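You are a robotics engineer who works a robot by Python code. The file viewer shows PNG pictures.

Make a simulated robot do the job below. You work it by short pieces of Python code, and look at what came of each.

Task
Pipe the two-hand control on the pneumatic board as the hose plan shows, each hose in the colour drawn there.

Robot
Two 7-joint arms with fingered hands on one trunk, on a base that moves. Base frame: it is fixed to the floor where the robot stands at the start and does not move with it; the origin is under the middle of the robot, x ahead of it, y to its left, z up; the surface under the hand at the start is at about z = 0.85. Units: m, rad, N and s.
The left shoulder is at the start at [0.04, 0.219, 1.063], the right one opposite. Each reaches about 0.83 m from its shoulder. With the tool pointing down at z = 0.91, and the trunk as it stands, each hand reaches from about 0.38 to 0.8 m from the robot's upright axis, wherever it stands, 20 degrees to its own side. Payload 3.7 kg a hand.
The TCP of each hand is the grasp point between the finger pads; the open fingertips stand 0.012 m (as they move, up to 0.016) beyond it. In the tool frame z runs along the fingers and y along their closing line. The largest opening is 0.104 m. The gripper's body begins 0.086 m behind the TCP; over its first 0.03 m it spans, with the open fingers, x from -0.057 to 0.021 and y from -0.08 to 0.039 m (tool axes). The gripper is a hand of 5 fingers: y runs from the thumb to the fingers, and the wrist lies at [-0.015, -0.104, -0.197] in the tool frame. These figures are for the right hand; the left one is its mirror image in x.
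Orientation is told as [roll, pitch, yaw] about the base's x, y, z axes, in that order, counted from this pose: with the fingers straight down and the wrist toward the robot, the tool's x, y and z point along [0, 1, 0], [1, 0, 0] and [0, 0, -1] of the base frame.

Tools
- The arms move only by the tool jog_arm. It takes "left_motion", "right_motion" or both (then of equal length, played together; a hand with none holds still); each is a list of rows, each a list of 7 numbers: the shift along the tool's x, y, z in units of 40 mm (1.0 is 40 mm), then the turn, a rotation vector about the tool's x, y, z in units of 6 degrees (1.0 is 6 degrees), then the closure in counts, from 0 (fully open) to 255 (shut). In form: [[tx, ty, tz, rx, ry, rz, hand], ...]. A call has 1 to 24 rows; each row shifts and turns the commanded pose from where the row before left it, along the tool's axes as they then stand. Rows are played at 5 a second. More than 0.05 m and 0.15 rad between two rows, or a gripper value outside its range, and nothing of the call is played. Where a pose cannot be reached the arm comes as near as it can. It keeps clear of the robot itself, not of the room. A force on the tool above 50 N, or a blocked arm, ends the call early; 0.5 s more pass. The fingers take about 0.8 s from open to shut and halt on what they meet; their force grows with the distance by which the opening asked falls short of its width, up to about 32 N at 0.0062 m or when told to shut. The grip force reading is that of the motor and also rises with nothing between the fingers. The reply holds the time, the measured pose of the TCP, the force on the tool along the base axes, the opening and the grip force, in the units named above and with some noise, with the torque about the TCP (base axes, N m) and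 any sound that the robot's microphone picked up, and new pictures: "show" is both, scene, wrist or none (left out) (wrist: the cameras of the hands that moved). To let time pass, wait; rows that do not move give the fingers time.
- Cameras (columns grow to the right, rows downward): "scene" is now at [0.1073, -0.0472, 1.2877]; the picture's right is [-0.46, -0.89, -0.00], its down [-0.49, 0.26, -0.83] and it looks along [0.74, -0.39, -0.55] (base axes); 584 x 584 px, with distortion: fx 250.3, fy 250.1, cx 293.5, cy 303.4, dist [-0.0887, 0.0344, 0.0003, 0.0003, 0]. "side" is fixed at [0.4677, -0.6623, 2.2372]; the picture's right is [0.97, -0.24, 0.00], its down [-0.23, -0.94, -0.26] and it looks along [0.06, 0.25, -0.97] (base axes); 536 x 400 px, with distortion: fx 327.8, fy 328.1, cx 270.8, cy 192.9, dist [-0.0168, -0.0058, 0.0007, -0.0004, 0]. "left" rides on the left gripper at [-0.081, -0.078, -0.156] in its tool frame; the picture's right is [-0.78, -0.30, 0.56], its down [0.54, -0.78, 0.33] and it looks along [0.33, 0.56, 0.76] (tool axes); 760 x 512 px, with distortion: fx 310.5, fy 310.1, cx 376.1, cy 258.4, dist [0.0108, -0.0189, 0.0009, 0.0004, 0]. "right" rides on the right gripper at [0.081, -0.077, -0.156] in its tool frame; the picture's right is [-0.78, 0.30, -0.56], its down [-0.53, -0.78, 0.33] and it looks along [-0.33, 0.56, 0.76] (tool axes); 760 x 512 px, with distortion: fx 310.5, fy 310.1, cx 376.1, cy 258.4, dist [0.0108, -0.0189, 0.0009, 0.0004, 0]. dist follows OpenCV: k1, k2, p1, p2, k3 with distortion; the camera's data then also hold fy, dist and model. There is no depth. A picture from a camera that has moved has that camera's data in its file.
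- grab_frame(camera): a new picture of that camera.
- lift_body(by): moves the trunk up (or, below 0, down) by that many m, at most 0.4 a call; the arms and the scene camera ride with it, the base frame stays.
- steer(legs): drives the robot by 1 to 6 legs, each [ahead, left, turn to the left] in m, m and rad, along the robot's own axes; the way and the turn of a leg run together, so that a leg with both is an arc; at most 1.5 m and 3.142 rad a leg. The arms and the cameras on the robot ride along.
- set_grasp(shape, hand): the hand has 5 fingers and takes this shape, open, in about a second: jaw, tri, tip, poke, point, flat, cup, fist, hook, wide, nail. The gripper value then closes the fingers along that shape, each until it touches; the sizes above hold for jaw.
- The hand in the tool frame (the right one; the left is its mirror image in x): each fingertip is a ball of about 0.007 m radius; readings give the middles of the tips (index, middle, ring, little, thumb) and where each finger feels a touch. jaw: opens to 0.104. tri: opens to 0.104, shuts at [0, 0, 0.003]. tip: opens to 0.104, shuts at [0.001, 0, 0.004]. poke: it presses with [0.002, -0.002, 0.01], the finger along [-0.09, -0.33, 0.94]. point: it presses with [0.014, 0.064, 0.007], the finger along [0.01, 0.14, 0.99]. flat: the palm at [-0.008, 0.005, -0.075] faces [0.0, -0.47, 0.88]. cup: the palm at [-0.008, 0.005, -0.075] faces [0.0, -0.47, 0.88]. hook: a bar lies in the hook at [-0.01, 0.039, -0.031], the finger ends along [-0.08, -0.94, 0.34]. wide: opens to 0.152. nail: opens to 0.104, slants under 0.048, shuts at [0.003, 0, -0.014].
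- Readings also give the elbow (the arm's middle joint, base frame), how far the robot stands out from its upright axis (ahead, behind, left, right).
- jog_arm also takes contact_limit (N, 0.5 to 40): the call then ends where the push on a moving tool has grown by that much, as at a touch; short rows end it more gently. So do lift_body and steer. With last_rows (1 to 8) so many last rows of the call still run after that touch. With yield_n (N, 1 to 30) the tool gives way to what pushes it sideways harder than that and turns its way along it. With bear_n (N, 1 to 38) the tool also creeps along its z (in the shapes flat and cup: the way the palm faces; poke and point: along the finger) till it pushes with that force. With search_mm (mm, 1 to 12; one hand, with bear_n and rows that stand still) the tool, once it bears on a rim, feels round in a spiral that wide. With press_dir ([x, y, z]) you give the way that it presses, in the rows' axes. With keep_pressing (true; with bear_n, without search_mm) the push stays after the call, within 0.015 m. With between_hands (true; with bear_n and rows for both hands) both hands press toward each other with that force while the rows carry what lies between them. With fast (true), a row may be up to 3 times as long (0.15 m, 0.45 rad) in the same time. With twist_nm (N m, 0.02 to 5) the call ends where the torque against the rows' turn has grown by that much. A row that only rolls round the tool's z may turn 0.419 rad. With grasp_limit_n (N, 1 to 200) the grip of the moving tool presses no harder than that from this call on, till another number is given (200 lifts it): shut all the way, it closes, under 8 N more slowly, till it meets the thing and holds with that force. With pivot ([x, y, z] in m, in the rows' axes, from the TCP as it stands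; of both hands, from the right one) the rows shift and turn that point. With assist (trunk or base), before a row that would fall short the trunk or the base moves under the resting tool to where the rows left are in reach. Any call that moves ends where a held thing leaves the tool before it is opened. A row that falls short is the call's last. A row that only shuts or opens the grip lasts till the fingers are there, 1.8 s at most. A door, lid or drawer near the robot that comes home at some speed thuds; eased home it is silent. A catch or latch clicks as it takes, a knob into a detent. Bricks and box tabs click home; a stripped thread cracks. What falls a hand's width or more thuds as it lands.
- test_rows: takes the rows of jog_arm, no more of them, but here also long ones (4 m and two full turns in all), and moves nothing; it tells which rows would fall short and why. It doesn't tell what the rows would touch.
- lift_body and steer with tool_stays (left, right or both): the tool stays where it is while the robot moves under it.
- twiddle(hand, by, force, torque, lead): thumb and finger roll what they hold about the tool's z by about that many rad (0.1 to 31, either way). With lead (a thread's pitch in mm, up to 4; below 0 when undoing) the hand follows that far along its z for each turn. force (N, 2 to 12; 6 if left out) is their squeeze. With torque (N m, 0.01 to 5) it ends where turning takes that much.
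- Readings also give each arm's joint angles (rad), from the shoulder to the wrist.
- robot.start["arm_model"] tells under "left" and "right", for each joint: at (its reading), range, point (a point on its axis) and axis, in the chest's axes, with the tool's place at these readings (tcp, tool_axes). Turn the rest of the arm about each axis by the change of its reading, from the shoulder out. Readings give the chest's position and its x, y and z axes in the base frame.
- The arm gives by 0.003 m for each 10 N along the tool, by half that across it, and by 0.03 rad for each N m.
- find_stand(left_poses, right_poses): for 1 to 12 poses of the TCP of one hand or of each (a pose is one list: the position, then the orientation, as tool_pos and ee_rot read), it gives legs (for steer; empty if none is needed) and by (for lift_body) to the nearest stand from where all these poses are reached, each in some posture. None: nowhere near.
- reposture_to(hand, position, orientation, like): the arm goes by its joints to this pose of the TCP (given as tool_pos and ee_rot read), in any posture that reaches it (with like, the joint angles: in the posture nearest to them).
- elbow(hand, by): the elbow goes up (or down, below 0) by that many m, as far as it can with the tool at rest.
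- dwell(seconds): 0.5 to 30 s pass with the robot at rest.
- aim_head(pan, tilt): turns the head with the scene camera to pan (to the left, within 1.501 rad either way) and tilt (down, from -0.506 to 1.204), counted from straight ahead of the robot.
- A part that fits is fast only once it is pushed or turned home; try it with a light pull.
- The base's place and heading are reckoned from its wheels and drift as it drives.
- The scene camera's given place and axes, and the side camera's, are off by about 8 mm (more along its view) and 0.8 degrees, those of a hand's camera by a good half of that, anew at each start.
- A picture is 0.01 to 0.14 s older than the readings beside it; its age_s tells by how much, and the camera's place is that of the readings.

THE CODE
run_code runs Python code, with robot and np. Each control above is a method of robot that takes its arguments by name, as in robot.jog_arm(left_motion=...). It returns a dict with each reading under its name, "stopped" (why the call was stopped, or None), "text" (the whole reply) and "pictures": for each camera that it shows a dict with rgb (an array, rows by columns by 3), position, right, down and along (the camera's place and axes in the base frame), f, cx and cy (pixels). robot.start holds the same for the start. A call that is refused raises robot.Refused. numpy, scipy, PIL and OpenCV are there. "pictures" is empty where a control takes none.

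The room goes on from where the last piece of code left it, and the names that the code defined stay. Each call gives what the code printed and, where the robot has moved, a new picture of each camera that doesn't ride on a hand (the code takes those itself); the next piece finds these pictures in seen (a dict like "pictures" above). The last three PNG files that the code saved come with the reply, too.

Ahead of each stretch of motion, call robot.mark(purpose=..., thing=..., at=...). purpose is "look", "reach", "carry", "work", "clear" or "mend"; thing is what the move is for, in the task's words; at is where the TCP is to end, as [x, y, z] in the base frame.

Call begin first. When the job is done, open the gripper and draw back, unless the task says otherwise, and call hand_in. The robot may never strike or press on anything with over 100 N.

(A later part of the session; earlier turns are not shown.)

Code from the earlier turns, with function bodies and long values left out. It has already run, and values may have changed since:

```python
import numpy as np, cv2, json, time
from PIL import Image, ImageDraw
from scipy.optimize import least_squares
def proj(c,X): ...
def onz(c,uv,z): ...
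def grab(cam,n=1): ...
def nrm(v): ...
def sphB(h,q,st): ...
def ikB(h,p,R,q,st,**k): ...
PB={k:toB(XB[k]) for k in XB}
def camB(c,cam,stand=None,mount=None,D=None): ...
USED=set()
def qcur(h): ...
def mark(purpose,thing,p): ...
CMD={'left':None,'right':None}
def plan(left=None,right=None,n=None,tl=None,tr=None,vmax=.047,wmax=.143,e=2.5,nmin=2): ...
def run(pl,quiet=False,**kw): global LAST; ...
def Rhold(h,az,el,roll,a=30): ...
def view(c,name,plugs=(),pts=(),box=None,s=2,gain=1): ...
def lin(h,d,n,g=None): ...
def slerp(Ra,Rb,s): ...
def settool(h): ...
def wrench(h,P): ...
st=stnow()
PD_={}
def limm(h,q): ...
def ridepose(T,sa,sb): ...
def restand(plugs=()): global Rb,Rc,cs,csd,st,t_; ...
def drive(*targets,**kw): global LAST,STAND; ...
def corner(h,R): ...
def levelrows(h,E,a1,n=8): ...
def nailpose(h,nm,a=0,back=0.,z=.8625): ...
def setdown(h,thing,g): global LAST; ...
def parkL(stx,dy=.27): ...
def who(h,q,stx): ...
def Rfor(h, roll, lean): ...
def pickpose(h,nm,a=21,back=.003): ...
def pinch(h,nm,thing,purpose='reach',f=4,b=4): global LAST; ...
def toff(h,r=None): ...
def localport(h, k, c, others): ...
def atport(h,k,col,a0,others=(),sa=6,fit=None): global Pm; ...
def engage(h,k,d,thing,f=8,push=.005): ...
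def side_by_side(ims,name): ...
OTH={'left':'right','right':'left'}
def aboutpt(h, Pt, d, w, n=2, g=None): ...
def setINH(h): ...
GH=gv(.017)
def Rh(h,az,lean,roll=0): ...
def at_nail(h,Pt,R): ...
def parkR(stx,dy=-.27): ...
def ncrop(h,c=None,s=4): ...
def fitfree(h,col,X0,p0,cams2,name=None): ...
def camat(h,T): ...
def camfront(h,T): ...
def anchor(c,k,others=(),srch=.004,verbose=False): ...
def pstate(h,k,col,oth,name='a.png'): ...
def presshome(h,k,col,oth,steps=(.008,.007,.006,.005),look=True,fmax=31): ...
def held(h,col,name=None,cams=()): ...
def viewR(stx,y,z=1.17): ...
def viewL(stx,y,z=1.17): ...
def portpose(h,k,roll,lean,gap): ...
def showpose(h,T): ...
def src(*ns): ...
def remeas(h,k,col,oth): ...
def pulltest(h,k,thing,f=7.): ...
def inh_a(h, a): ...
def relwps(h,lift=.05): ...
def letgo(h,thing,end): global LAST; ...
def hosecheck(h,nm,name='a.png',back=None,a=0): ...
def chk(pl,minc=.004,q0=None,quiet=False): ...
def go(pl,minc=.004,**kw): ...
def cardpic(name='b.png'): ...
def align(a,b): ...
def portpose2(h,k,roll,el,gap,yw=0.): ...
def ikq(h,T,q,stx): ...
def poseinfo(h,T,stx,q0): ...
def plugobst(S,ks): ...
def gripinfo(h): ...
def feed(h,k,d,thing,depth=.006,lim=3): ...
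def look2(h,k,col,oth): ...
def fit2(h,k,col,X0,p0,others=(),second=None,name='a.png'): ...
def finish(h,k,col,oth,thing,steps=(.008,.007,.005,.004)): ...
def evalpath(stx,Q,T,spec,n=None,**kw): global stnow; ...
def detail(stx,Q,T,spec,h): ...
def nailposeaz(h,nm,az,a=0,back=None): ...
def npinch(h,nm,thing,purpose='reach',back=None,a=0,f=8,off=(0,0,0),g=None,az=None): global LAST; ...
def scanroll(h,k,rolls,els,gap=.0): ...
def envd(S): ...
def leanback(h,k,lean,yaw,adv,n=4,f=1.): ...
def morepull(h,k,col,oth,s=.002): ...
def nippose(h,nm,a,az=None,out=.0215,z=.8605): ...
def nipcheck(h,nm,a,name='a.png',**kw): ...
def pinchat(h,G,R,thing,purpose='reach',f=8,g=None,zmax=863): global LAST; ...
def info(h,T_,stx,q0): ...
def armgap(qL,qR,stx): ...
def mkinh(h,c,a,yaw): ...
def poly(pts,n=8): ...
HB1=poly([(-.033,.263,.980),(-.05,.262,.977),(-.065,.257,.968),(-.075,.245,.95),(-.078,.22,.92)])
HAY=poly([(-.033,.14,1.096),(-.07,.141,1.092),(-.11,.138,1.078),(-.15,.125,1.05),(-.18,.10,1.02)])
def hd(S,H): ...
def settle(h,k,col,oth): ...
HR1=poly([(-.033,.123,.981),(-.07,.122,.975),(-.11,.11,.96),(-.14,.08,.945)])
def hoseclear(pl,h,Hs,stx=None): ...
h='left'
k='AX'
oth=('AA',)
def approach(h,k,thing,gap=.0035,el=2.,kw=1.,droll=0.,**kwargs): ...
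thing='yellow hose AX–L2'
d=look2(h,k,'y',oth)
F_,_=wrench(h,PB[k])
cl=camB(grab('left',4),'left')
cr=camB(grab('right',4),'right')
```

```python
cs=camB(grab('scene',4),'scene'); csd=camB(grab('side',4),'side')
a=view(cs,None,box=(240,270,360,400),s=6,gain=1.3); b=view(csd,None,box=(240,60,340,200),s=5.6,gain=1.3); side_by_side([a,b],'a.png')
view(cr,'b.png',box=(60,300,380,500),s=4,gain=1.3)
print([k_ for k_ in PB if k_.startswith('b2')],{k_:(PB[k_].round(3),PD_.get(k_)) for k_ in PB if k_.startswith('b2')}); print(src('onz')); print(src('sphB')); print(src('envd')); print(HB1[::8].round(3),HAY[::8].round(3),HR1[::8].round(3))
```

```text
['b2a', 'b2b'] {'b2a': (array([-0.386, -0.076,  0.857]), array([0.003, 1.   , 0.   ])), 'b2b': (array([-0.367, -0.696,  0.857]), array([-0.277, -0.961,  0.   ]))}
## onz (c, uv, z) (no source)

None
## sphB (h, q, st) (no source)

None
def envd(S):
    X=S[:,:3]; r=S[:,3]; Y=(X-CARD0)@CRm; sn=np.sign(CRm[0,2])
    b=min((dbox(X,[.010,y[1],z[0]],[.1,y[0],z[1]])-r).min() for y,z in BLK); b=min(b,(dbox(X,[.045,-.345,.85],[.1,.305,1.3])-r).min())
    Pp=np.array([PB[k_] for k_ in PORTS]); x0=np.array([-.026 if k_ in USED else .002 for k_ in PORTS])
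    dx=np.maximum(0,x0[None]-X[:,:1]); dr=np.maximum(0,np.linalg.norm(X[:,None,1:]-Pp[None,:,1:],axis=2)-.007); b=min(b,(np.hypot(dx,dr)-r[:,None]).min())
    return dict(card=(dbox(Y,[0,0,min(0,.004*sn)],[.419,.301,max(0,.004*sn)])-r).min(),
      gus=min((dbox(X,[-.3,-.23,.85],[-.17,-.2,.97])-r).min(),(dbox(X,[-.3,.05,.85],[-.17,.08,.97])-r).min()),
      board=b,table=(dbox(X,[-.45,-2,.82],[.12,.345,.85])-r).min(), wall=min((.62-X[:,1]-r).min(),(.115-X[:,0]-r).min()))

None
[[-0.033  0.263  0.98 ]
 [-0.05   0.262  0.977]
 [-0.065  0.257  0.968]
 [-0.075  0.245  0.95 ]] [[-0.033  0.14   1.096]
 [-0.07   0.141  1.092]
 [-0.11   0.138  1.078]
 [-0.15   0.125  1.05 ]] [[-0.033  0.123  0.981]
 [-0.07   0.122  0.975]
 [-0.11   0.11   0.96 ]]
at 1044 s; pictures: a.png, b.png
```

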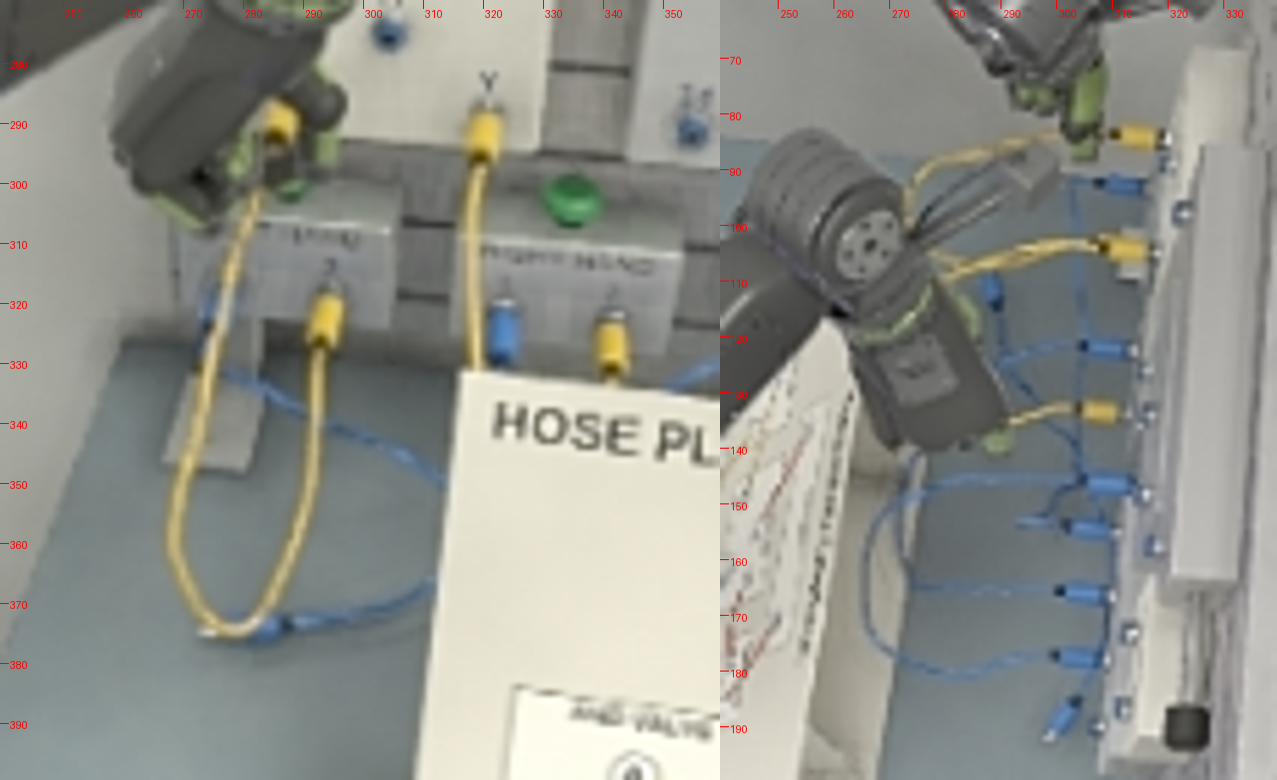

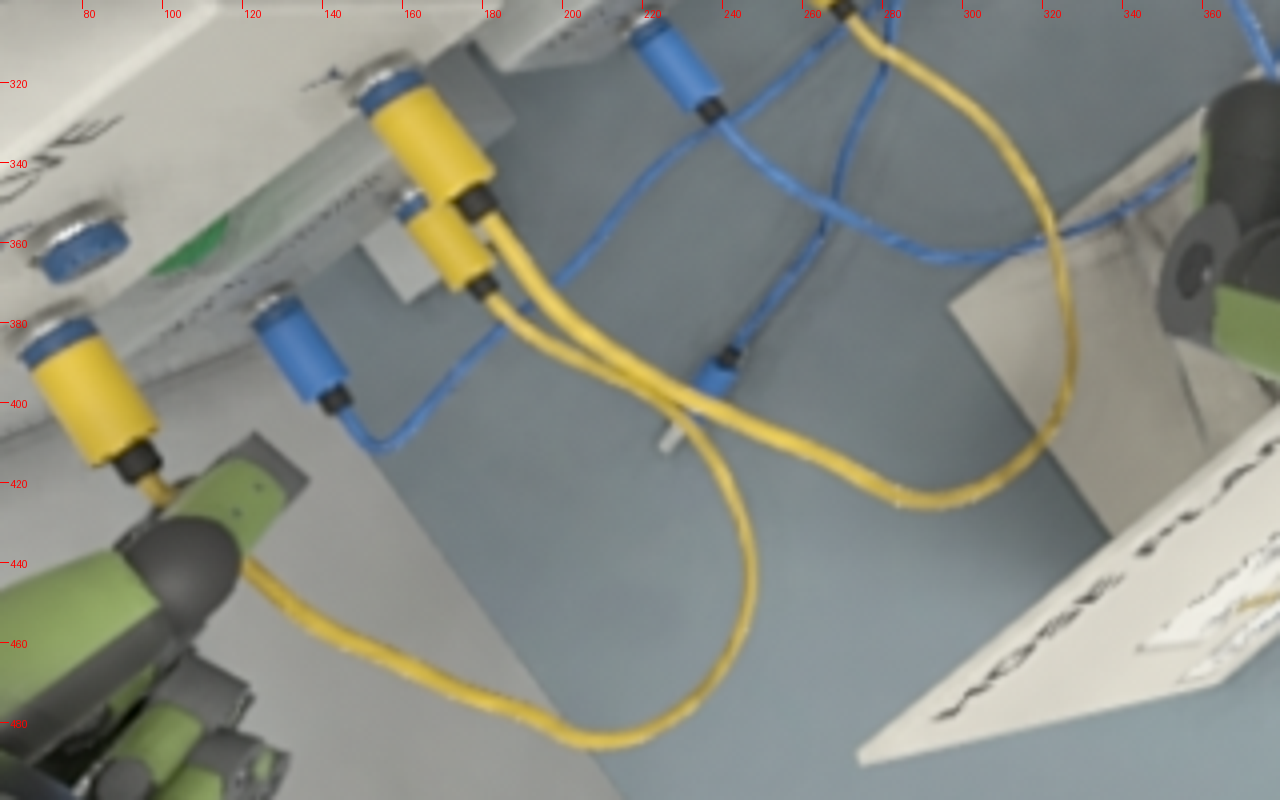

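```python
from scipy.interpolate import CubicSpline
def curvefit(ctrl,obs,fix=(0,-1),w=1.):
    ctrl=np.array(ctrl,float); free=[i for i in range(len(ctrl)) if i not in [f%len(ctrl) for f in fix]]; tt=np.linspace(0,1,len(ctrl)); s_=np.linspace(0,1,300)
    def C(x): c=ctrl.copy(); c[free]=x.reshape(-1,3); return CubicSpline(tt,c)(s_),c
    def f(x):
        P,c=C(x); r=[]
        for cam,uv in obs:
            U=proj(cam,P); r.append(np.linalg.norm(U[None]-np.array(uv)[:,None],axis=2).min(1))
        L=np.linalg.norm(np.diff(c,axis=0),axis=1)
        return np.r_[np.concatenate(r),np.diff(L)*100*w,np.diff(c,2,axis=0).ravel()*15*w]
    s=least_squares(f,ctrl[free].ravel(),x_scale=.01); P,c=C(s.x); print('res',np.abs(s.fun[:sum(len(u) for _,u in obs)]).mean().round(2),'len',np.linalg.norm(np.diff(P,axis=0),axis=1).sum().round(3)); print(c.round(3)); return P[::4]
uvr=[(122,441),(135,453),(155,463),(175,472),(195,479),(210,484),(225,480),(238,469),(246,452),(247,438),(242,420),(232,404),(215,395),(197,386),(185,376)]
uvs=[(283,301),(278,315),(274,331),(271,345),(268,358),(271,368),(277,374),(283,371),(288,362),(291,350),(292,338),(293,328)]
HY2=curvefit([[-.035,.23,1.095],[-.09,.235,1.07],[-.15,.24,1.04],[-.19,.23,.99],[-.16,.22,.95],[-.10,.21,.96],[-.035,.21,.98]],[(cr,np.array(uvr)-.5),(cs,np.array(uvs)-.5)])
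print('nose',onz(cr,(225.5,411.5),.857),onz(cs,(272.5,374.5),.857),'boot',onz(cr,(241.5,387.5),.857),onz(cs,(286.5,372.5),.857))
print('hose',[onz(cr,u,.853).round(3) for u in [(254,372),(265,357),(269,340),(279,318)]])
HB1=curvefit([[-.035,.263,.98],[-.055,.26,.965],[-.055,.23,.94],[-.05,.19,.915],[-.05,.15,.9]],[(cr,np.array([(146,403),(154,411),(163,405),(176,390),(200,368),(222,343)])-.5),(cs,np.array([(274,328),(277,332),(285,336),(295,341),(305,345),(312,349)])-.5)],fix=(0,),w=.3)
```

```text
res 0.7 len 0.388
[[-0.035  0.23   1.095]
 [-0.086  0.242  1.063]
 [-0.133  0.25   1.019]
 [-0.175  0.245  0.971]
 [-0.15   0.217  0.926]
 [-0.091  0.209  0.942]
 [-0.035  0.21   0.98 ]]
nose [-0.111  0.257  0.857] [-0.11   0.259  0.857] boot [-0.096  0.215  0.857] [-0.096  0.219  0.857]
hose [array([-0.089,  0.186,  0.853]), array([-0.081,  0.158,  0.853]), array([-0.062,  0.136,  0.853]), array([-0.043,  0.101,  0.853])]
res 0.38 len 0.182
[[-0.035  0.263  0.98 ]
 [-0.049  0.255  0.976]
 [-0.039  0.224  0.948]
 [-0.031  0.191  0.925]
 [-0.001  0.153  0.873]]
at 1044 s; pictures: none, as the robot has not moved
```

```python
PB['b2a']=np.array([-.1018,.2325,.857]); PD_['b2a']=nrm([-.33,.944,0])
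q0=qcur('left')
for spot,Pt in (('hose',PB['b2a']-PD_['b2a']*.0315),('body',PB['b2a']),('nip',PB['b2a']+PD_['b2a']*.0215)):
  for az in (-90,-75,-60):
    for a in (20,30):
        R=Rh('left',az,a,0); G=at_nail('left',np.r_[Pt[:2],.8605],R); q=np.array([1.2,.3,-1.2,.8,-1.5,1.,0.])
        best=None
        for qs in (q0,q):
            qq=qs
            for _ in range(3): qq,e=ikB('left',G,R,qq,st)
            if best is None or e<best[1]: best=(qq,e)
        q,e=best; S=sphB('left',q,st); d_=envd(S)
        print(spot,az,a,'e %.3f lim %.2f'%(e,limm('left',q)),{k_:round(v,3) for k_,v in d_.items()},'Y2 %.3f B1 %.3f AY %.3f'%(hd(S,HY2),hd(S,HB1),hd(S,HAY)),q.round(2))
print(S.round(3))
```

```text
hose -90 20 e 0.000 lim 0.62 {'card': np.float64(0.038), 'gus': np.float64(0.097), 'board': np.float64(0.048), 'table': np.float64(-0.011), 'wall': np.float64(0.095)} Y2 -0.025 B1 0.018 AY 0.038 [ 1.22  0.39 -1.69  1.22 -2.25  0.59 -1.93]
hose -90 30 e 0.000 lim 0.78 {'card': np.float64(0.062), 'gus': np.float64(0.124), 'board': np.float64(0.054), 'table': np.float64(-0.011), 'wall': np.float64(0.082)} Y2 -0.002 B1 0.023 AY 0.066 [ 1.17  0.44 -1.64  1.19 -2.08  0.43 -2.06]
hose -75 20 e 0.000 lim 0.41 {'card': np.float64(0.032), 'gus': np.float64(0.08), 'board': np.float64(0.053), 'table': np.float64(-0.011), 'wall': np.float64(0.11)} Y2 -0.032 B1 0.024 AY 0.017 [ 1.34  0.34 -1.91  1.29 -2.46  0.71 -1.33]
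hose -75 30 e 0.000 lim 0.29 {'card': np.float64(0.044), 'gus': np.float64(0.105), 'board': np.float64(0.059), 'table': np.float64(-0.011), 'wall': np.float64(0.086)} Y2 -0.021 B1 0.031 AY 0.045 [ 1.22  0.42 -1.76  1.31 -2.57  0.59 -1.3 ]
hose -60 20 e 0.000 lim 0.35 {'card': np.float64(0.034), 'gus': np.float64(0.069), 'board': np.float64(0.059), 'table': np.float64(-0.011), 'wall': np.float64(0.129)} Y2 -0.017 B1 0.031 AY -0.002 [ 1.34  0.27 -1.91  1.3  -2.52  0.94 -1.05]
hose -60 30 e 0.000 lim 0.17 {'card': np.float64(0.035), 'gus': np.float64(0.088), 'board': np.float64(0.066), 'table': np.float64(-0.011), 'wall': np.float64(0.108)} Y2 -0.031 B1 0.039 AY 0.024 [ 1.31  0.34 -1.93  1.36 -2.69  0.81 -0.84]
body -90 20 e 0.000 lim 0.62 {'card': np.float64(0.058), 'gus': np.float64(0.123), 'board': np.float64(0.054), 'table': np.float64(-0.011), 'wall': np.float64(0.069)} Y2 0.005 B1 0.032 AY 0.069 [ 1.21  0.48 -1.67  1.3  -2.25  0.58 -1.96]
body -90 30 e 0.000 lim 0.81 {'card': np.float64(0.086), 'gus': np.float64(0.147), 'board': np.float64(0.057), 'table': np.float64(-0.011), 'wall': np.float64(0.058)} Y2 0.024 B1 0.040 AY 0.097 [ 1.15  0.53 -1.61  1.26 -2.06  0.43 -2.11]
body -75 20 e 0.000 lim 0.38 {'card': np.float64(0.044), 'gus': np.float64(0.104), 'board': np.float64(0.059), 'table': np.float64(-0.011), 'wall': np.float64(0.083)} Y2 -0.009 B1 0.038 AY 0.046 [ 1.35  0.43 -1.92  1.37 -2.48  0.7  -1.33]
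body -75 30 e 0.000 lim 0.28 {'card': np.float64(0.066), 'gus': np.float64(0.131), 'board': np.float64(0.065), 'table': np.float64(-0.011), 'wall': np.float64(0.06)} Y2 0.011 B1 0.047 AY 0.076 [ 1.2   0.52 -1.74  1.38 -2.58  0.58 -1.34]
body -60 20 e 0.000 lim 0.31 {'card': np.float64(0.041), 'gus': np.float64(0.09), 'board': np.float64(0.065), 'table': np.float64(-0.011), 'wall': np.float64(0.1)} Y2 -0.026 B1 0.045 AY 0.025 [ 1.33  0.37 -1.9   1.39 -2.55  0.94 -1.06]
body -60 30 e 0.000 lim 0.14 {'card': np.float64(0.05), 'gus': np.float64(0.113), 'board': np.float64(0.073), 'table': np.float64(-0.011), 'wall': np.float64(0.08)} Y2 -0.005 B1 0.055 AY 0.054 [ 1.31  0.44 -1.92  1.44 -2.72  0.8  -0.84]
nip -90 20 e 0.000 lim 0.62 {'card': np.float64(0.075), 'gus': np.float64(0.141), 'board': np.float64(0.06), 'table': np.float64(-0.011), 'wall': np.float64(0.052)} Y2 0.026 B1 0.045 AY 0.090 [ 1.2   0.55 -1.66  1.34 -2.24  0.58 -1.99]
nip -90 30 e 0.000 lim 0.84 {'card': np.float64(0.105), 'gus': np.float64(0.164), 'board': np.float64(0.065), 'table': np.float64(-0.011), 'wall': np.float64(0.043)} Y2 0.031 B1 0.053 AY 0.119 [ 1.14  0.58 -1.6   1.29 -2.02  0.42 -2.16]
nip -75 20 e 0.000 lim 0.36 {'card': np.float64(0.058), 'gus': np.float64(0.122), 'board': np.float64(0.066), 'table': np.float64(-0.011), 'wall': np.float64(0.065)} Y2 0.011 B1 0.050 AY 0.067 [ 1.35  0.49 -1.92  1.42 -2.5   0.69 -1.34]
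nip -75 30 e 0.000 lim 0.25 {'card': np.float64(0.083), 'gus': np.float64(0.149), 'board': np.float64(0.074), 'table': np.float64(-0.011), 'wall': np.float64(0.048)} Y2 0.030 B1 0.060 AY 0.097 [ 1.29  0.56 -1.88  1.42 -2.61  0.51 -1.21]
nip -60 20 e 0.000 lim 0.30 {'card': np.float64(0.05), 'gus': np.float64(0.106), 'board': np.float64(0.073), 'table': np.float64(-0.011), 'wall': np.float64(0.084)} Y2 -0.005 B1 0.056 AY 0.046 [ 1.36  0.42 -1.95  1.44 -2.56  0.91 -1.03]
nip -60 30 e 0.000 lim 0.12 {'card': np.float64(0.065), 'gus': np.float64(0.13), 'board': np.float64(0.082), 'table': np.float64(-0.011), 'wall': np.float64(0.06)} Y2 0.014 B1 0.067 AY 0.075 [ 1.26  0.51 -1.85  1.48 -2.75  0.8  -0.91]
[[-0.674  0.337  1.237  0.06 ]
 [-0.632  0.365  1.221  0.06 ]
 [-0.589  0.392  1.206  0.06 ]
 [-0.546  0.419  1.191  0.06 ]
 [-0.503  0.446  1.175  0.06 ]
 [-0.46   0.473  1.16   0.06 ]
 [-0.418  0.5    1.144  0.06 ]
 [-0.418  0.5    1.144  0.055]
 [-0.397  0.474  1.128  0.054]
 [-0.377  0.448  1.112  0.053]
 [-0.356  0.422  1.095  0.052]
 [-0.336  0.397  1.079  0.051]
 [-0.316  0.371  1.063  0.05 ]
 [-0.295  0.345  1.047  0.049]
 [-0.275  0.319  1.031  0.048]
 [-0.255  0.293  1.014  0.047]
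 [-0.268  0.292  1.     0.046]
 [-0.241  0.294  1.029  0.046]
 [-0.095  0.255  0.848  0.008]
 [-0.092  0.261  0.859  0.008]
 [-0.089  0.267  0.869  0.008]
 [-0.086  0.273  0.88   0.008]
 [-0.086  0.273  0.88   0.011]
 [-0.091  0.277  0.894  0.011]
 [-0.096  0.282  0.907  0.011]
 [-0.101  0.286  0.921  0.011]
 [-0.121  0.24   0.848  0.009]
 [-0.127  0.242  0.858  0.009]
 [-0.132  0.245  0.868  0.009]
 [-0.138  0.247  0.878  0.009]
 [-0.138  0.247  0.878  0.014]
 [-0.143  0.254  0.894  0.014]
 [-0.148  0.26   0.911  0.014]
 [-0.153  0.267  0.927  0.014]
 [-0.114  0.268  0.865  0.009]
 [-0.102  0.275  0.865  0.009]
 [-0.09   0.282  0.865  0.009]
 [-0.09   0.282  0.865  0.009]
 [-0.101  0.293  0.887  0.009]
 [-0.111  0.304  0.909  0.009]
 [-0.123  0.284  0.862  0.009]
 [-0.111  0.29   0.862  0.009]
 [-0.099  0.297  0.862  0.009]
 [-0.099  0.297  0.862  0.009]
 [-0.109  0.307  0.881  0.009]
 [-0.118  0.316  0.901  0.009]
 [-0.132  0.3    0.862  0.009]
 [-0.12   0.306  0.862  0.009]
 [-0.109  0.313  0.862  0.009]
 [-0.109  0.313  0.862  0.009]
 [-0.117  0.321  0.877  0.009]
 [-0.125  0.328  0.893  0.009]
 [-0.11   0.291  0.922  0.02 ]
 [-0.132  0.289  0.932  0.02 ]
 [-0.153  0.287  0.942  0.02 ]
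 [-0.175  0.285  0.952  0.02 ]
 [-0.119  0.307  0.911  0.02 ]
 [-0.139  0.303  0.923  0.02 ]
 [-0.16   0.298  0.934  0.02 ]
 [-0.181  0.294  0.946  0.02 ]
 [-0.128  0.323  0.9    0.02 ]
 [-0.148  0.317  0.913  0.02 ]
 [-0.167  0.311  0.926  0.02 ]
 [-0.186  0.304  0.939  0.02 ]
 [-0.183  0.289  0.946  0.034]
 [-0.198  0.29   0.96   0.034]
 [-0.213  0.291  0.975  0.034]
 [-0.213  0.291  0.975  0.04 ]
 [-0.234  0.292  0.995  0.04 ]
 [-0.254  0.293  1.014  0.04 ]
 [-0.208  0.281  0.985  0.007]
 [-0.202  0.264  0.998  0.007]
 [-0.196  0.248  1.011  0.007]
 [-0.19   0.232  1.024  0.007]
 [-0.185  0.215  1.036  0.007]
 [-0.185  0.215  1.036  0.02 ]]
at 1044 s; pictures: none, as the robot has not moved
```

```python
h='left'; p,R=CMD[h]; Gn,Rn=nippose('left','b2a',28,az=-78); print(Gn.round(3))
Rmid=slerp(R,Rn,.45); Rmid2=slerp(R,Rn,.9)
wp=lambda:relwps('left',.045)+[(np.array([-.085,.32,1.10]),Rmid,GH),(np.array([-.115,.325,.97]),Rmid2,GH),(Gn+[0,.004,.024],Rn,GH)]
pl=plan(left=wp(),n=22); chk(pl); print(hoseclear(pl,'left',[HY2,HB1,HAY]).round(3).T); print(pl['left']['P'].round(3)); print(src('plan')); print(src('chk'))
```

```text
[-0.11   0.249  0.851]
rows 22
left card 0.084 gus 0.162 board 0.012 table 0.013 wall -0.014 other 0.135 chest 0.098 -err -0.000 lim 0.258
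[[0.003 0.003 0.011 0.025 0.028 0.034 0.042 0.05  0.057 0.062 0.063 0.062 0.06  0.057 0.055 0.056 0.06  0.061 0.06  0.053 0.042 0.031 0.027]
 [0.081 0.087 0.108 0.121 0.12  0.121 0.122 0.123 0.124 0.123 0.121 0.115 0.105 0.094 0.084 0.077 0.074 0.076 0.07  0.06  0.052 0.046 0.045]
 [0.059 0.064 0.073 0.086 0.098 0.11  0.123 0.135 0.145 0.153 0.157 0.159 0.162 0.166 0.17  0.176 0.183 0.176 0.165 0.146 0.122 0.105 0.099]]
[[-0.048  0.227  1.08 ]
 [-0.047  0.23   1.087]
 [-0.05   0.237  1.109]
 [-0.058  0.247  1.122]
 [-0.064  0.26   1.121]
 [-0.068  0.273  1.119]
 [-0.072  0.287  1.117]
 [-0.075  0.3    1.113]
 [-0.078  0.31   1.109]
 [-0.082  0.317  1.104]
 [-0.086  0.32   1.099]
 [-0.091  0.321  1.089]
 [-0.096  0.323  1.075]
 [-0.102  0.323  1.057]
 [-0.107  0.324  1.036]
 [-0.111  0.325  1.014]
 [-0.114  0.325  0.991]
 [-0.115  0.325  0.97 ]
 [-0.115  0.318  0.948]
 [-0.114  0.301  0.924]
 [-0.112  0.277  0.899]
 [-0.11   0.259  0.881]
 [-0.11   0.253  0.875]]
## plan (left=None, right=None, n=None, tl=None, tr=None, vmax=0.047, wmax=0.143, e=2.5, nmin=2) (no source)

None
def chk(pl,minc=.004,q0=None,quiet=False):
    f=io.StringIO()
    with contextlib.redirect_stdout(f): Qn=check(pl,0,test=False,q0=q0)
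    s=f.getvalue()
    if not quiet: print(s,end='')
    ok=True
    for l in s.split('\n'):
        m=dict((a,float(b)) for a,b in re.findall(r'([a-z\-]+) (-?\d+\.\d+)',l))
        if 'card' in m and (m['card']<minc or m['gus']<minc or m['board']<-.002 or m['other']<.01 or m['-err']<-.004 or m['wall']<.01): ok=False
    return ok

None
at 1044 s; pictures: none, as the robot has not moved
```

```python
def pathinfo(pl,h,Hs=(),keys=('wall','board','card')):
    q=qcur(h)
    for P_,R_ in zip(pl[h]['P'],pl[h]['R']):
        q,e=ikB(h,P_,R_,q,st); S=sphB(h,q,st); d_=envd(S); i=np.argmax(S[:,1]+S[:,3])
        print(P_.round(3),q.round(2),' '.join('%s %.3f'%(k_,d_[k_]) for k_ in keys),[round(float(hd(S,H)),3) for H in Hs],'leftmost',i,(S[i,1]+S[i,3]).round(3))
pathinfo(pl,'left',[HY2])
```

```text
[-0.048  0.227  1.08 ] [ 1.68 -0.02 -1.59  0.67 -1.84  1.68 -0.81] wall 0.098 board 0.016 card 0.120 [0.003] leftmost 6 0.4
[-0.047  0.23   1.087] [ 1.69 -0.02 -1.59  0.65 -1.84  1.68 -0.83] wall 0.097 board 0.012 card 0.124 [0.003] leftmost 6 0.399
[-0.05   0.237  1.109] [ 1.73 -0.   -1.58  0.67 -1.83  1.72 -0.84] wall 0.100 board 0.016 card 0.129 [0.011] leftmost 6 0.406
[-0.058  0.247  1.122] [ 1.75  0.07 -1.57  0.78 -1.82  1.74 -0.81] wall 0.109 board 0.029 card 0.137 [0.025] leftmost 6 0.427
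[-0.064  0.26   1.121] [ 1.75  0.14 -1.57  0.89 -1.82  1.73 -0.81] wall 0.117 board 0.035 card 0.146 [0.028] leftmost 6 0.45
[-0.068  0.273  1.119] [ 1.74  0.22 -1.57  1.01 -1.84  1.7  -0.83] wall 0.127 board 0.043 card 0.154 [0.034] leftmost 6 0.475
[-0.072  0.287  1.117] [ 1.74  0.3  -1.57  1.12 -1.86  1.66 -0.87] wall 0.120 board 0.053 card 0.161 [0.042] leftmost 6 0.5
[-0.075  0.3    1.113] [ 1.73  0.38 -1.58  1.23 -1.88  1.6  -0.94] wall 0.096 board 0.064 card 0.167 [0.05] leftmost 6 0.524
[-0.078  0.31   1.109] [ 1.72  0.46 -1.58  1.32 -1.91  1.53 -1.01] wall 0.074 board 0.074 card 0.173 [0.057] leftmost 6 0.546
[-0.082  0.317  1.104] [ 1.71  0.53 -1.58  1.4  -1.94  1.45 -1.09] wall 0.055 board 0.083 card 0.177 [0.062] leftmost 6 0.565
[-0.086  0.32   1.099] [ 1.7   0.59 -1.59  1.47 -1.97  1.37 -1.18] wall 0.039 board 0.089 card 0.178 [0.063] leftmost 6 0.581
[-0.091  0.321  1.089] [ 1.67  0.64 -1.59  1.53 -1.99  1.29 -1.25] wall 0.026 board 0.095 card 0.177 [0.062] leftmost 6 0.594
[-0.096  0.323  1.075] [ 1.64  0.69 -1.6   1.59 -2.03  1.2  -1.32] wall 0.014 board 0.097 card 0.177 [0.06] leftmost 6 0.606
[-0.102  0.323  1.057] [ 1.6   0.73 -1.61  1.63 -2.06  1.11 -1.39] wall 0.003 board 0.099 card 0.179 [0.057] leftmost 6 0.617
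[-0.107  0.324  1.036] [ 1.56  0.77 -1.63  1.65 -2.1   1.02 -1.45] wall -0.005 board 0.095 card 0.180 [0.055] leftmost 6 0.625
[-0.111  0.325  1.014] [ 1.52  0.79 -1.64  1.66 -2.13  0.92 -1.51] wall -0.010 board 0.089 card 0.168 [0.056] leftmost 6 0.63
[-0.114  0.325  0.991] [ 1.47  0.81 -1.66  1.66 -2.17  0.84 -1.56] wall -0.013 board 0.087 card 0.160 [0.06] leftmost 6 0.633
[-0.115  0.325  0.97 ] [ 1.43  0.81 -1.68  1.64 -2.19  0.76 -1.6 ] wall -0.013 board 0.087 card 0.154 [0.061] leftmost 6 0.633
[-0.115  0.318  0.948] [ 1.39  0.79 -1.69  1.61 -2.23  0.69 -1.62] wall -0.009 board 0.079 card 0.145 [0.06] leftmost 6 0.629
[-0.114  0.301  0.924] [ 1.34  0.74 -1.7   1.57 -2.3   0.65 -1.59] wall 0.002 board 0.070 card 0.127 [0.053] leftmost 6 0.618
[-0.112  0.277  0.899] [ 1.29  0.68 -1.7   1.52 -2.38  0.62 -1.55] wall 0.018 board 0.065 card 0.105 [0.042] leftmost 6 0.602
[-0.11   0.259  0.881] [ 1.25  0.62 -1.7   1.48 -2.43  0.6  -1.53] wall 0.031 board 0.061 card 0.089 [0.031] leftmost 6 0.589
[-0.11   0.253  0.875] [ 1.23  0.6  -1.7   1.46 -2.45  0.59 -1.53] wall 0.036 board 0.060 card 0.084 [0.027] leftmost 6 0.584
at 1044 s; pictures: none, as the robot has not moved
```

```python
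def simpath(stx,q,T,wps,h='left',Hs=(),n=None,show=True):
    M,pl,Q2,T2=evalpath(stx,{h:q,OTH[h]:qcur(OTH[h])},T,{h:wps},n=n); out=[]
    for P_,R_ in zip(pl[h]['P'],pl[h]['R']):
        q,e=ikB(h,P_,R_,q,stx); S=sphB(h,q,stx); d_=envd(S); out.append([e,limm(h,q),d_['wall'],d_['card'],d_['board']]+[hd(S,H) for H in Hs])
    out=np.array(out)
    if show: print('   n',len(out)-1,'err %.3f'%out[:,0].max(),'lim,wall,card,board,H',out[:,1:].min(0).round(3),'chest',M[h].get('chest'),q.round(2))
    return q,T2
pA=np.array([-.075,.285,1.115]); RA=slerp(R,Rn,.25)
for stx in [(-.70,.02,.05,st[3]),(-.70,-.03,.05,st[3]),(-.70,-.03,.15,st[3]),(-.72,-.08,.15,st[3])]:
    print(stx); q=qcur('left')
    for s in np.linspace(0,1,8): q,e=ikB('left',pA,RA,q,tuple(np.array(st)*(1-s)+np.array(stx)*s))
    T={'left':(pA,RA),'right':ridepose(CMD['right'],st,stx)}
    q,T=simpath(stx,q,T,[(np.array([-.105,.30,.97]),Rmid2,GH),(Gn+[0,.004,.024],Rn,GH),(Gn,Rn,GH)],Hs=[HY2,HB1])
    R2_=Rh('left',-55,20); R3_=Rhold('left',-45,-20,10,28)
    q,T=simpath(stx,q,T,[(Gn+[-.01,.015,.02],Rn,255),(np.array([-.24,.335,.90]),R2_,255),(np.array([-.34,.39,1.0]),R3_,255)],Hs=[HY2])
    q,T=simpath(stx,q,T,[(np.array([-.34,.36,1.17]),Rhold('left',-55,-30,30,28),255),(np.array([-.34,.30,1.38]),Rhold('left',-70,-35,55,28),255)],Hs=[HY2])
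```

```text
(-0.7, 0.02, 0.05, np.float64(1.2366))
   n 13 err 0.000 lim,wall,card,board,H [0.479 0.062 0.082 0.053 0.028 0.04 ] chest 0.17 [ 1.18  0.79 -1.68  1.37 -2.24  0.41 -1.81]
   n 11 err 0.000 lim,wall,card,board,H [0.186 0.002 0.082 0.07  0.03 ] chest 0.186 [ 1.3   1.47 -1.4   2.32 -2.15  1.45 -1.4 ]
   n 11 err 0.043 lim,wall,card,board,H [0.023 0.002 0.22  0.289 0.21 ] chest 0.147 [ 2.78  0.47 -2.54  1.29 -0.63  1.97 -2.06]
(-0.7, -0.03, 0.05, np.float64(1.2366))
   n 13 err 0.000 lim,wall,card,board,H [0.514 0.1   0.082 0.053 0.028 0.04 ] chest 0.179 [ 1.17  0.85 -1.67  1.31 -1.96  0.34 -2.13]
   n 11 err 0.000 lim,wall,card,board,H [0.25  0.05  0.082 0.07  0.03 ] chest 0.193 [ 1.26  1.58 -1.37  2.22 -2.12  1.32 -1.57]
   n 11 err 0.070 lim,wall,card,board,H [0.061 0.05  0.22  0.289 0.21 ] chest 0.17 [ 2.75  0.62 -2.46  1.33 -0.8   1.95 -2.06]
(-0.7, -0.03, 0.15, np.float64(1.2366))
   n 13 err 0.000 lim,wall,card,board,H [0.544 0.111 0.082 0.053 0.028 0.04 ] chest 0.161 [ 1.17  0.7  -1.62  1.19 -1.84  0.39 -2.31]
   n 11 err 0.000 lim,wall,card,board,H [0.291 0.049 0.082 0.07  0.03 ] chest 0.176 [ 1.33  1.41 -1.41  2.15 -2.12  1.36 -1.59]
   n 11 err 0.072 lim,wall,card,board,H [0.052 0.049 0.22  0.289 0.21 ] chest 0.16 [ 2.63  0.56 -2.3   1.26 -0.83  1.96 -2.07]
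(-0.72, -0.08, 0.15, np.float64(1.2366))
   n 13 err 0.000 lim,wall,card,board,H [0.189 0.155 0.082 0.053 0.028 0.04 ] chest 0.159 [ 1.1   0.66 -1.43  0.96 -1.5   0.47 -2.81]
   n 11 err 0.000 lim,wall,card,board,H [0.189 0.099 0.082 0.07  0.03 ] chest 0.17 [ 1.35  1.42 -1.42  1.98 -2.07  1.27 -1.76]
   n 11 err 0.076 lim,wall,card,board,H [0.072 0.099 0.22  0.289 0.21 ] chest 0.158 [ 2.61  0.55 -2.41  1.12 -0.89  1.94 -2.27]
at 1044 s; pictures: none, as the robot has not moved
```

```python
stx=(-.70,-.03,.10,st[3]); q=qcur('left')
for s in np.linspace(0,1,8): q,e=ikB('left',pA,RA,q,tuple(np.array(st)*(1-s)+np.array(stx)*s))
T={'left':(pA,RA),'right':ridepose(CMD['right'],st,stx)}
q,T=simpath(stx,q,T,[(np.array([-.105,.30,.97]),Rmid2,GH),(Gn+[0,.004,.024],Rn,GH),(Gn,Rn,GH)],Hs=[HY2,HB1])
q1,T1=simpath(stx,q,T,[(Gn+[-.01,.015,.02],Rn,255),(np.array([-.24,.335,.90]),R2_,255),(np.array([-.34,.39,1.0]),R3_,255)],Hs=[HY2])
res=[]
for az in (-100,-70,-40,-10):
  for el in (-10,-35,-60):
    for roll in (30,60,90):
        Rt=Rhold('left',az,el,roll,28); q=q1; P0,R00=T1['left']; worst=9; em=0
        for s in np.linspace(0,1,12)[1:]:
            q,e=ikB('left',P0*(1-s)+s*np.array([-.33,.26,1.38]),slerp(R00,Rt,s),q,stx); worst=min(worst,limm('left',q)); em=max(em,e)
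        S=sphB('left',q,stx); res.append((az,el,roll,round(em,3),round(worst,2),round(envd(S)['wall'],2),q.round(2)))
for r_ in res:
    if r_[3]<.004: print(r_)
```

```text
n 13 err 0.000 lim,wall,card,board,H [0.529 0.105 0.082 0.053 0.028 0.04 ] chest 0.17 [ 1.17  0.78 -1.65  1.25 -1.9   0.36 -2.22]
   n 11 err 0.000 lim,wall,card,board,H [0.272 0.049 0.082 0.07  0.03 ] chest 0.185 [ 1.3   1.49 -1.39  2.19 -2.12  1.35 -1.58]
(-100, -10, 30, np.float64(0.0), np.float64(0.05), np.float64(0.14), array([ 2.43,  0.77, -1.74,  1.22, -0.93,  1.95, -2.53]))
(-100, -35, 30, np.float64(0.0), np.float64(0.04), np.float64(0.18), array([ 2.58,  0.63, -1.89,  1.35, -1.14,  1.97, -2.56]))
(-100, -60, 30, np.float64(0.0), np.float64(0.02), np.float64(0.22), array([ 2.67,  0.5 , -2.01,  1.53, -1.34,  1.98, -2.54]))
(-70, -10, 30, np.float64(0.0), np.float64(0.03), np.float64(0.13), array([ 2.41,  0.85, -1.61,  1.37, -1.08,  1.97, -1.95]))
(-70, -35, 30, np.float64(0.0), np.float64(0.04), np.float64(0.21), array([ 2.7 ,  0.54, -2.18,  1.29, -1.01,  1.97, -2.17]))
(-40, -10, 30, np.float64(0.0), np.float64(0.02), np.float64(0.12), array([ 2.49,  0.87, -1.65,  1.5 , -1.14,  1.98, -1.39]))
(-40, -10, 60, np.float64(0.0), np.float64(0.04), np.float64(0.13), array([ 2.55,  0.84, -2.01,  1.23, -0.66,  1.97, -1.4 ]))
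(-40, -35, 30, np.float64(0.0), np.float64(0.04), np.float64(0.24), array([ 2.8 ,  0.41, -2.47,  1.24, -0.81,  1.97, -1.79]))
(-10, -10, 30, np.float64(0.0), np.float64(0.03), np.float64(0.14), array([ 2.66,  0.82, -1.87,  1.57, -1.09,  1.97, -0.87]))
(-10, -10, 60, np.float64(0.0), np.float64(0.03), np.float64(0.1), array([ 2.3 ,  1.  , -1.44,  1.48, -0.93,  1.98, -0.64]))
(-10, -10, 90, np.float64(0.0), np.float64(0.11), np.float64(0.07), array([ 1.84,  1.16, -0.99,  1.53, -0.73,  1.79, -0.43]))
(-10, -35, 90, np.float64(0.0), np.float64(0.03), np.float64(0.1), array([ 2.44,  0.98, -1.93,  1.27, -0.37,  1.94, -0.42]))
at 1044 s; pictures: none, as the robot has not moved
```

```python
res=[]
for az in (-110,-85,-60):
  for el in (-10,-35,-60):
    for roll in (-20,-45,-70):
        Rt=Rhold('left',az,el,roll,28); q=q1; P0,R00=T1['left']; worst=9; em=0
        for s in np.linspace(0,1,12)[1:]:
            q,e=ikB('left',P0*(1-s)+s*np.array([-.31,.26,1.38]),slerp(R00,Rt,s),q,stx); worst=min(worst,limm('left',q)); em=max(em,e)
        S=sphB('left',q,stx); res.append((az,el,roll,round(float(em),3),round(float(worst),2),round(float(envd(S)['wall']),2),q.round(2),Rt[:,2].round(2)))
for r_ in res:
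    if r_[3]<.004: print(*r_)
```

```text
-110 -10 -20 0.0 0.19 0.07 [ 1.84  1.16 -0.89  1.72 -1.19  1.43 -2.82] [ 0.17 -0.4  -0.9 ]
-110 -10 -45 0.0 0.03 0.07 [ 1.06  1.08 -0.02  1.94 -1.34  1.23 -2.97] [ 0.47 -0.55 -0.7 ]
-110 -35 -20 0.0 0.07 0.08 [ 1.94  1.06 -0.89  1.82 -1.44  1.59 -2.93] [ 0.32 -0.02 -0.95]
-110 -35 -70 0.0 0.08 0.14 [ 0.27  2.33 -0.25  1.97 -2.2  -0.86 -2.25] [ 0.71 -0.48 -0.52]
-110 -60 -70 0.0 0.06 0.16 [ 0.29  2.44 -0.2   1.95 -2.42 -0.83 -2.35] [ 0.79 -0.26 -0.56]
-85 -10 -20 0.0 0.22 0.07 [ 1.91  1.15 -0.88  1.95 -1.55  1.53 -2.29] [ 0.33 -0.29 -0.9 ]
-85 -10 -45 0.0 0.1 0.05 [ 1.78  1.45 -0.91  2.23 -1.71  0.97 -2.35] [ 0.65 -0.3  -0.7 ]
-85 -35 -20 0.0 0.18 0.1 [ 2.02  0.95 -0.95  1.94 -1.72  1.82 -2.49] [ 0.29  0.12 -0.95]
-85 -35 -45 0.0 0.1 0.06 [ 1.88  1.25 -0.88  2.18 -1.74  1.31 -2.66] [ 0.62  0.03 -0.78]
-85 -60 -20 0.0 0.03 0.13 [ 2.16  0.82 -1.14  1.98 -1.86  1.97 -2.68] [ 0.26  0.51 -0.82]
-85 -60 -45 0.0 0.07 0.08 [ 1.98  1.08 -0.93  2.17 -1.82  1.58 -2.93] [ 0.6   0.36 -0.72]
-60 -10 -20 0.0 0.14 0.09 [ 2.    1.   -0.94  2.06 -1.84  1.87 -1.84] [ 0.42 -0.12 -0.9 ]
-60 -10 -45 0.0 0.04 0.07 [ 1.89  1.18 -0.92  2.38 -2.14  1.6  -1.88] [ 0.72  0.01 -0.7 ]
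-60 -35 -20 0.0 0.03 0.13 [ 2.3   0.84 -1.33  1.93 -1.8   1.97 -2.08] [ 0.22  0.23 -0.95]
-60 -35 -45 0.0 0.1 0.09 [ 2.01  0.99 -0.99  2.26 -2.08  1.83 -2.26] [ 0.55  0.29 -0.78]
-60 -60 -20 0.0 0.03 0.17 [ 2.55  0.66 -1.73  1.85 -1.73  1.97 -2.29] [ 0.02  0.57 -0.82]
-60 -60 -45 0.0 0.04 0.12 [ 2.19  0.86 -1.22  2.15 -2.03  1.94 -2.55] [ 0.39  0.58 -0.72]
-60 -60 -70 0.0 0.02 0.07 [ 1.96  1.14 -0.97  2.35 -2.06  1.52 -2.83] [ 0.71  0.44 -0.56]
at 1044 s; pictures: none, as the robot has not moved
```

```python
h='left'; letgo(h,thing,pA); pl=plan(left=relwps('left',.045)+[(pA,RA,GH)],n=8); print(hoseclear(pl,'left',[HY2,HAY]).min(0)); go(pl,quiet=True)
thing='blue hose P4–GP (fallen behind the card)'; mark('mend',thing,pA)
drive((-.70,-.03,.10),tool_stays='left'); restand(); settool('left'); settool('right'); print(CMD['left'][0],qcur('left'),CMD['right'][0])
cl=camB(grab('left',4),'left'); cr=camB(grab('right',4),'right'); view(cl,'a.png',s=1.6,gain=1.3,pts=list(HY2[::4])+[PB['b2a']]); view(cr,'b.png',s=1.6,gain=1.3,pts=list(HY2[::4])+[PB['b2a']])
```

```text
[0.002 0.059]
rows 8
left card 0.125 gus 0.212 board 0.009 table 0.220 wall 0.094 other 0.133 chest 0.095 -err -0.000 lim 0.268
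stand [-0.698 -0.037  0.097  1.236] None []
  stand fit n 23 shift [-0.8  1.5  0.9] rms 0.07
  st [-0.698 -0.036  0.098  1.236]
[-0.075  0.284  1.115] [ 1.73   0.635 -1.571  1.211 -1.885  1.477 -1.237] [-0.114 -0.166  1.221]
at 1051 s; pictures: scene, side, a.png, b.png
```

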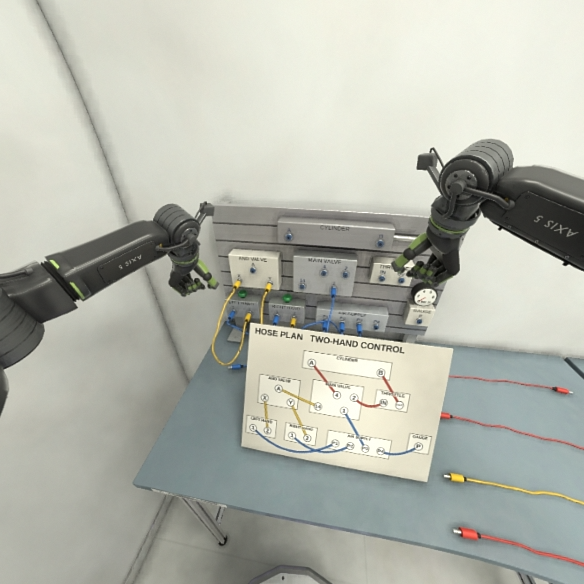

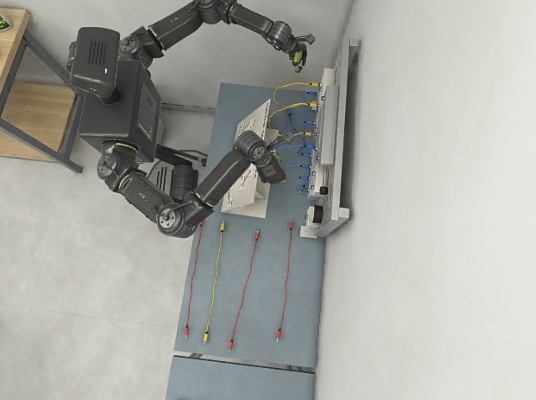

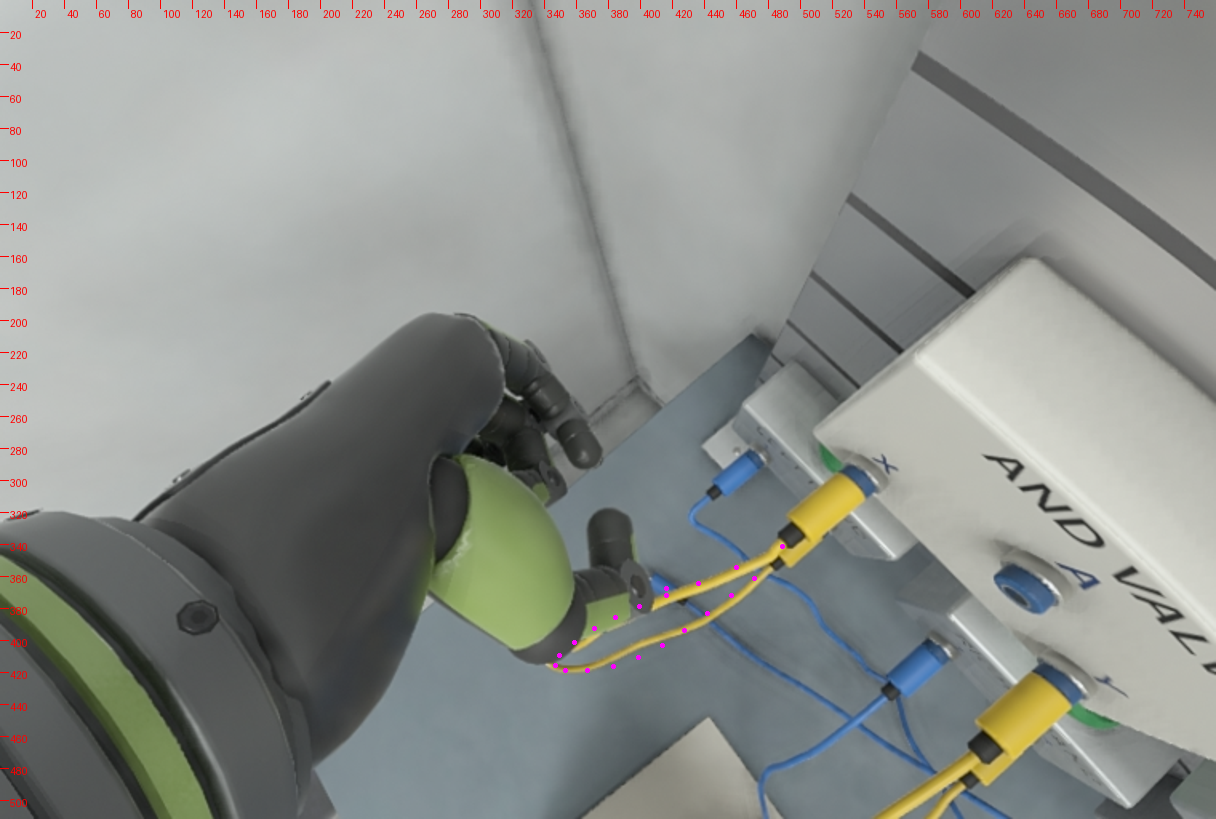

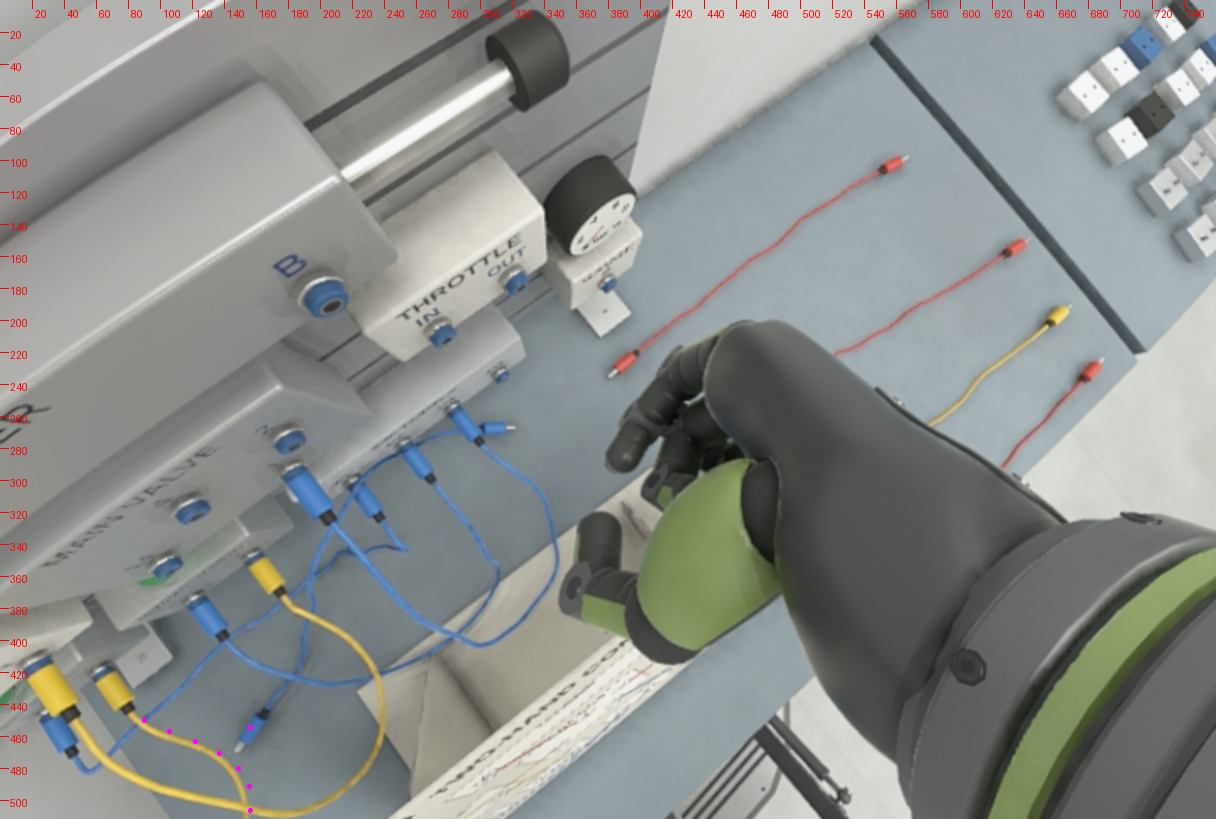

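```python
pl=plan(left=[(np.array([-.105,.305,.97]),Rmid2,GH),(Gn+[0,.004,.026],Rn,GH)],n=13); print(hoseclear(pl,'left',[HY2,HB1]).min(0)); mark('mend',thing,Gn+[0,.004,.026]); go(pl,quiet=True)
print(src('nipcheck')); nipcheck('left','b2a',28,az=-78) 
```

```text
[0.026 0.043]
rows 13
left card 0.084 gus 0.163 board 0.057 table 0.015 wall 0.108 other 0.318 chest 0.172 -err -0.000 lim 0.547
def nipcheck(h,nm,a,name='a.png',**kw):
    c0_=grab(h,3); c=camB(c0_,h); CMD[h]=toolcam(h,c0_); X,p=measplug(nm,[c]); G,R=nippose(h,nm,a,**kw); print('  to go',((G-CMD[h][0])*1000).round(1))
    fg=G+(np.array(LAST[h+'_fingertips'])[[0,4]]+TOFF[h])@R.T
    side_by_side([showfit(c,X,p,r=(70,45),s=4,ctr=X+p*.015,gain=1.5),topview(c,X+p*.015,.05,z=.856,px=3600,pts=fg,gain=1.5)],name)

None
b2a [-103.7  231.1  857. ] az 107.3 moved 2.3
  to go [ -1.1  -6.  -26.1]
at 1054 s; pictures: scene, side, a.png
```

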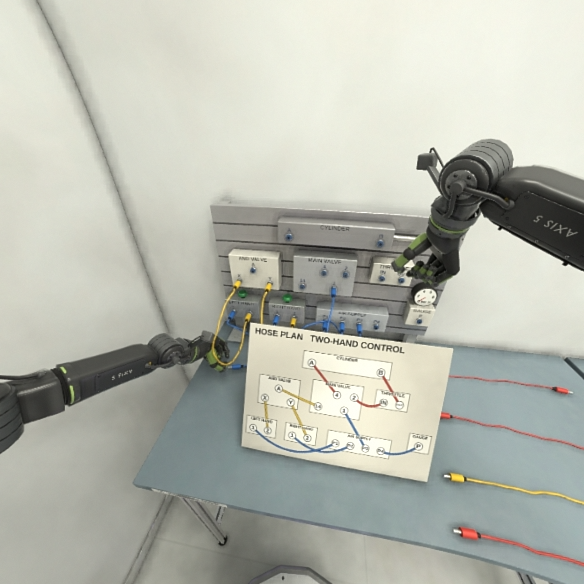

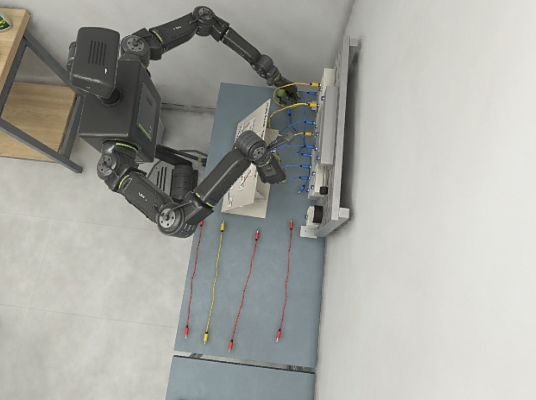

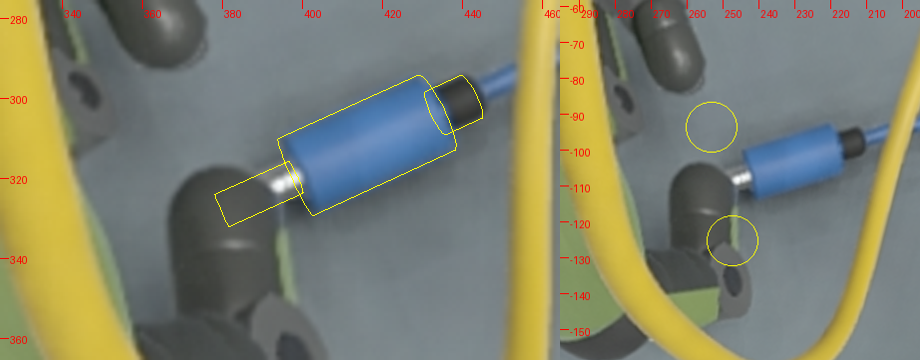

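```python
Gn,Rn=nippose('left','b2a',28,az=-76,out=.0198); c_=pinchat('left',Gn,Rn,thing,purpose='mend',f=12); gripinfo('left')
cl=camB(grab('left',4),'left'); view(cl,'a.png',box=(320,250,480,370),s=6,gain=1.4); print(CMD['left'][0],Gn)
```

```text
down: [857.3 859. ] [ 0.9 -0.1  1.5] NO STOP  shut: [859.3 858.9] [0.4 0.3 2.3] gf 7.0
   sep 12.0 gf 7.0 touch None
[-0.109  0.243  0.843] [-0.11   0.246  0.851]
at 1059 s; pictures: scene, side, a.png
```

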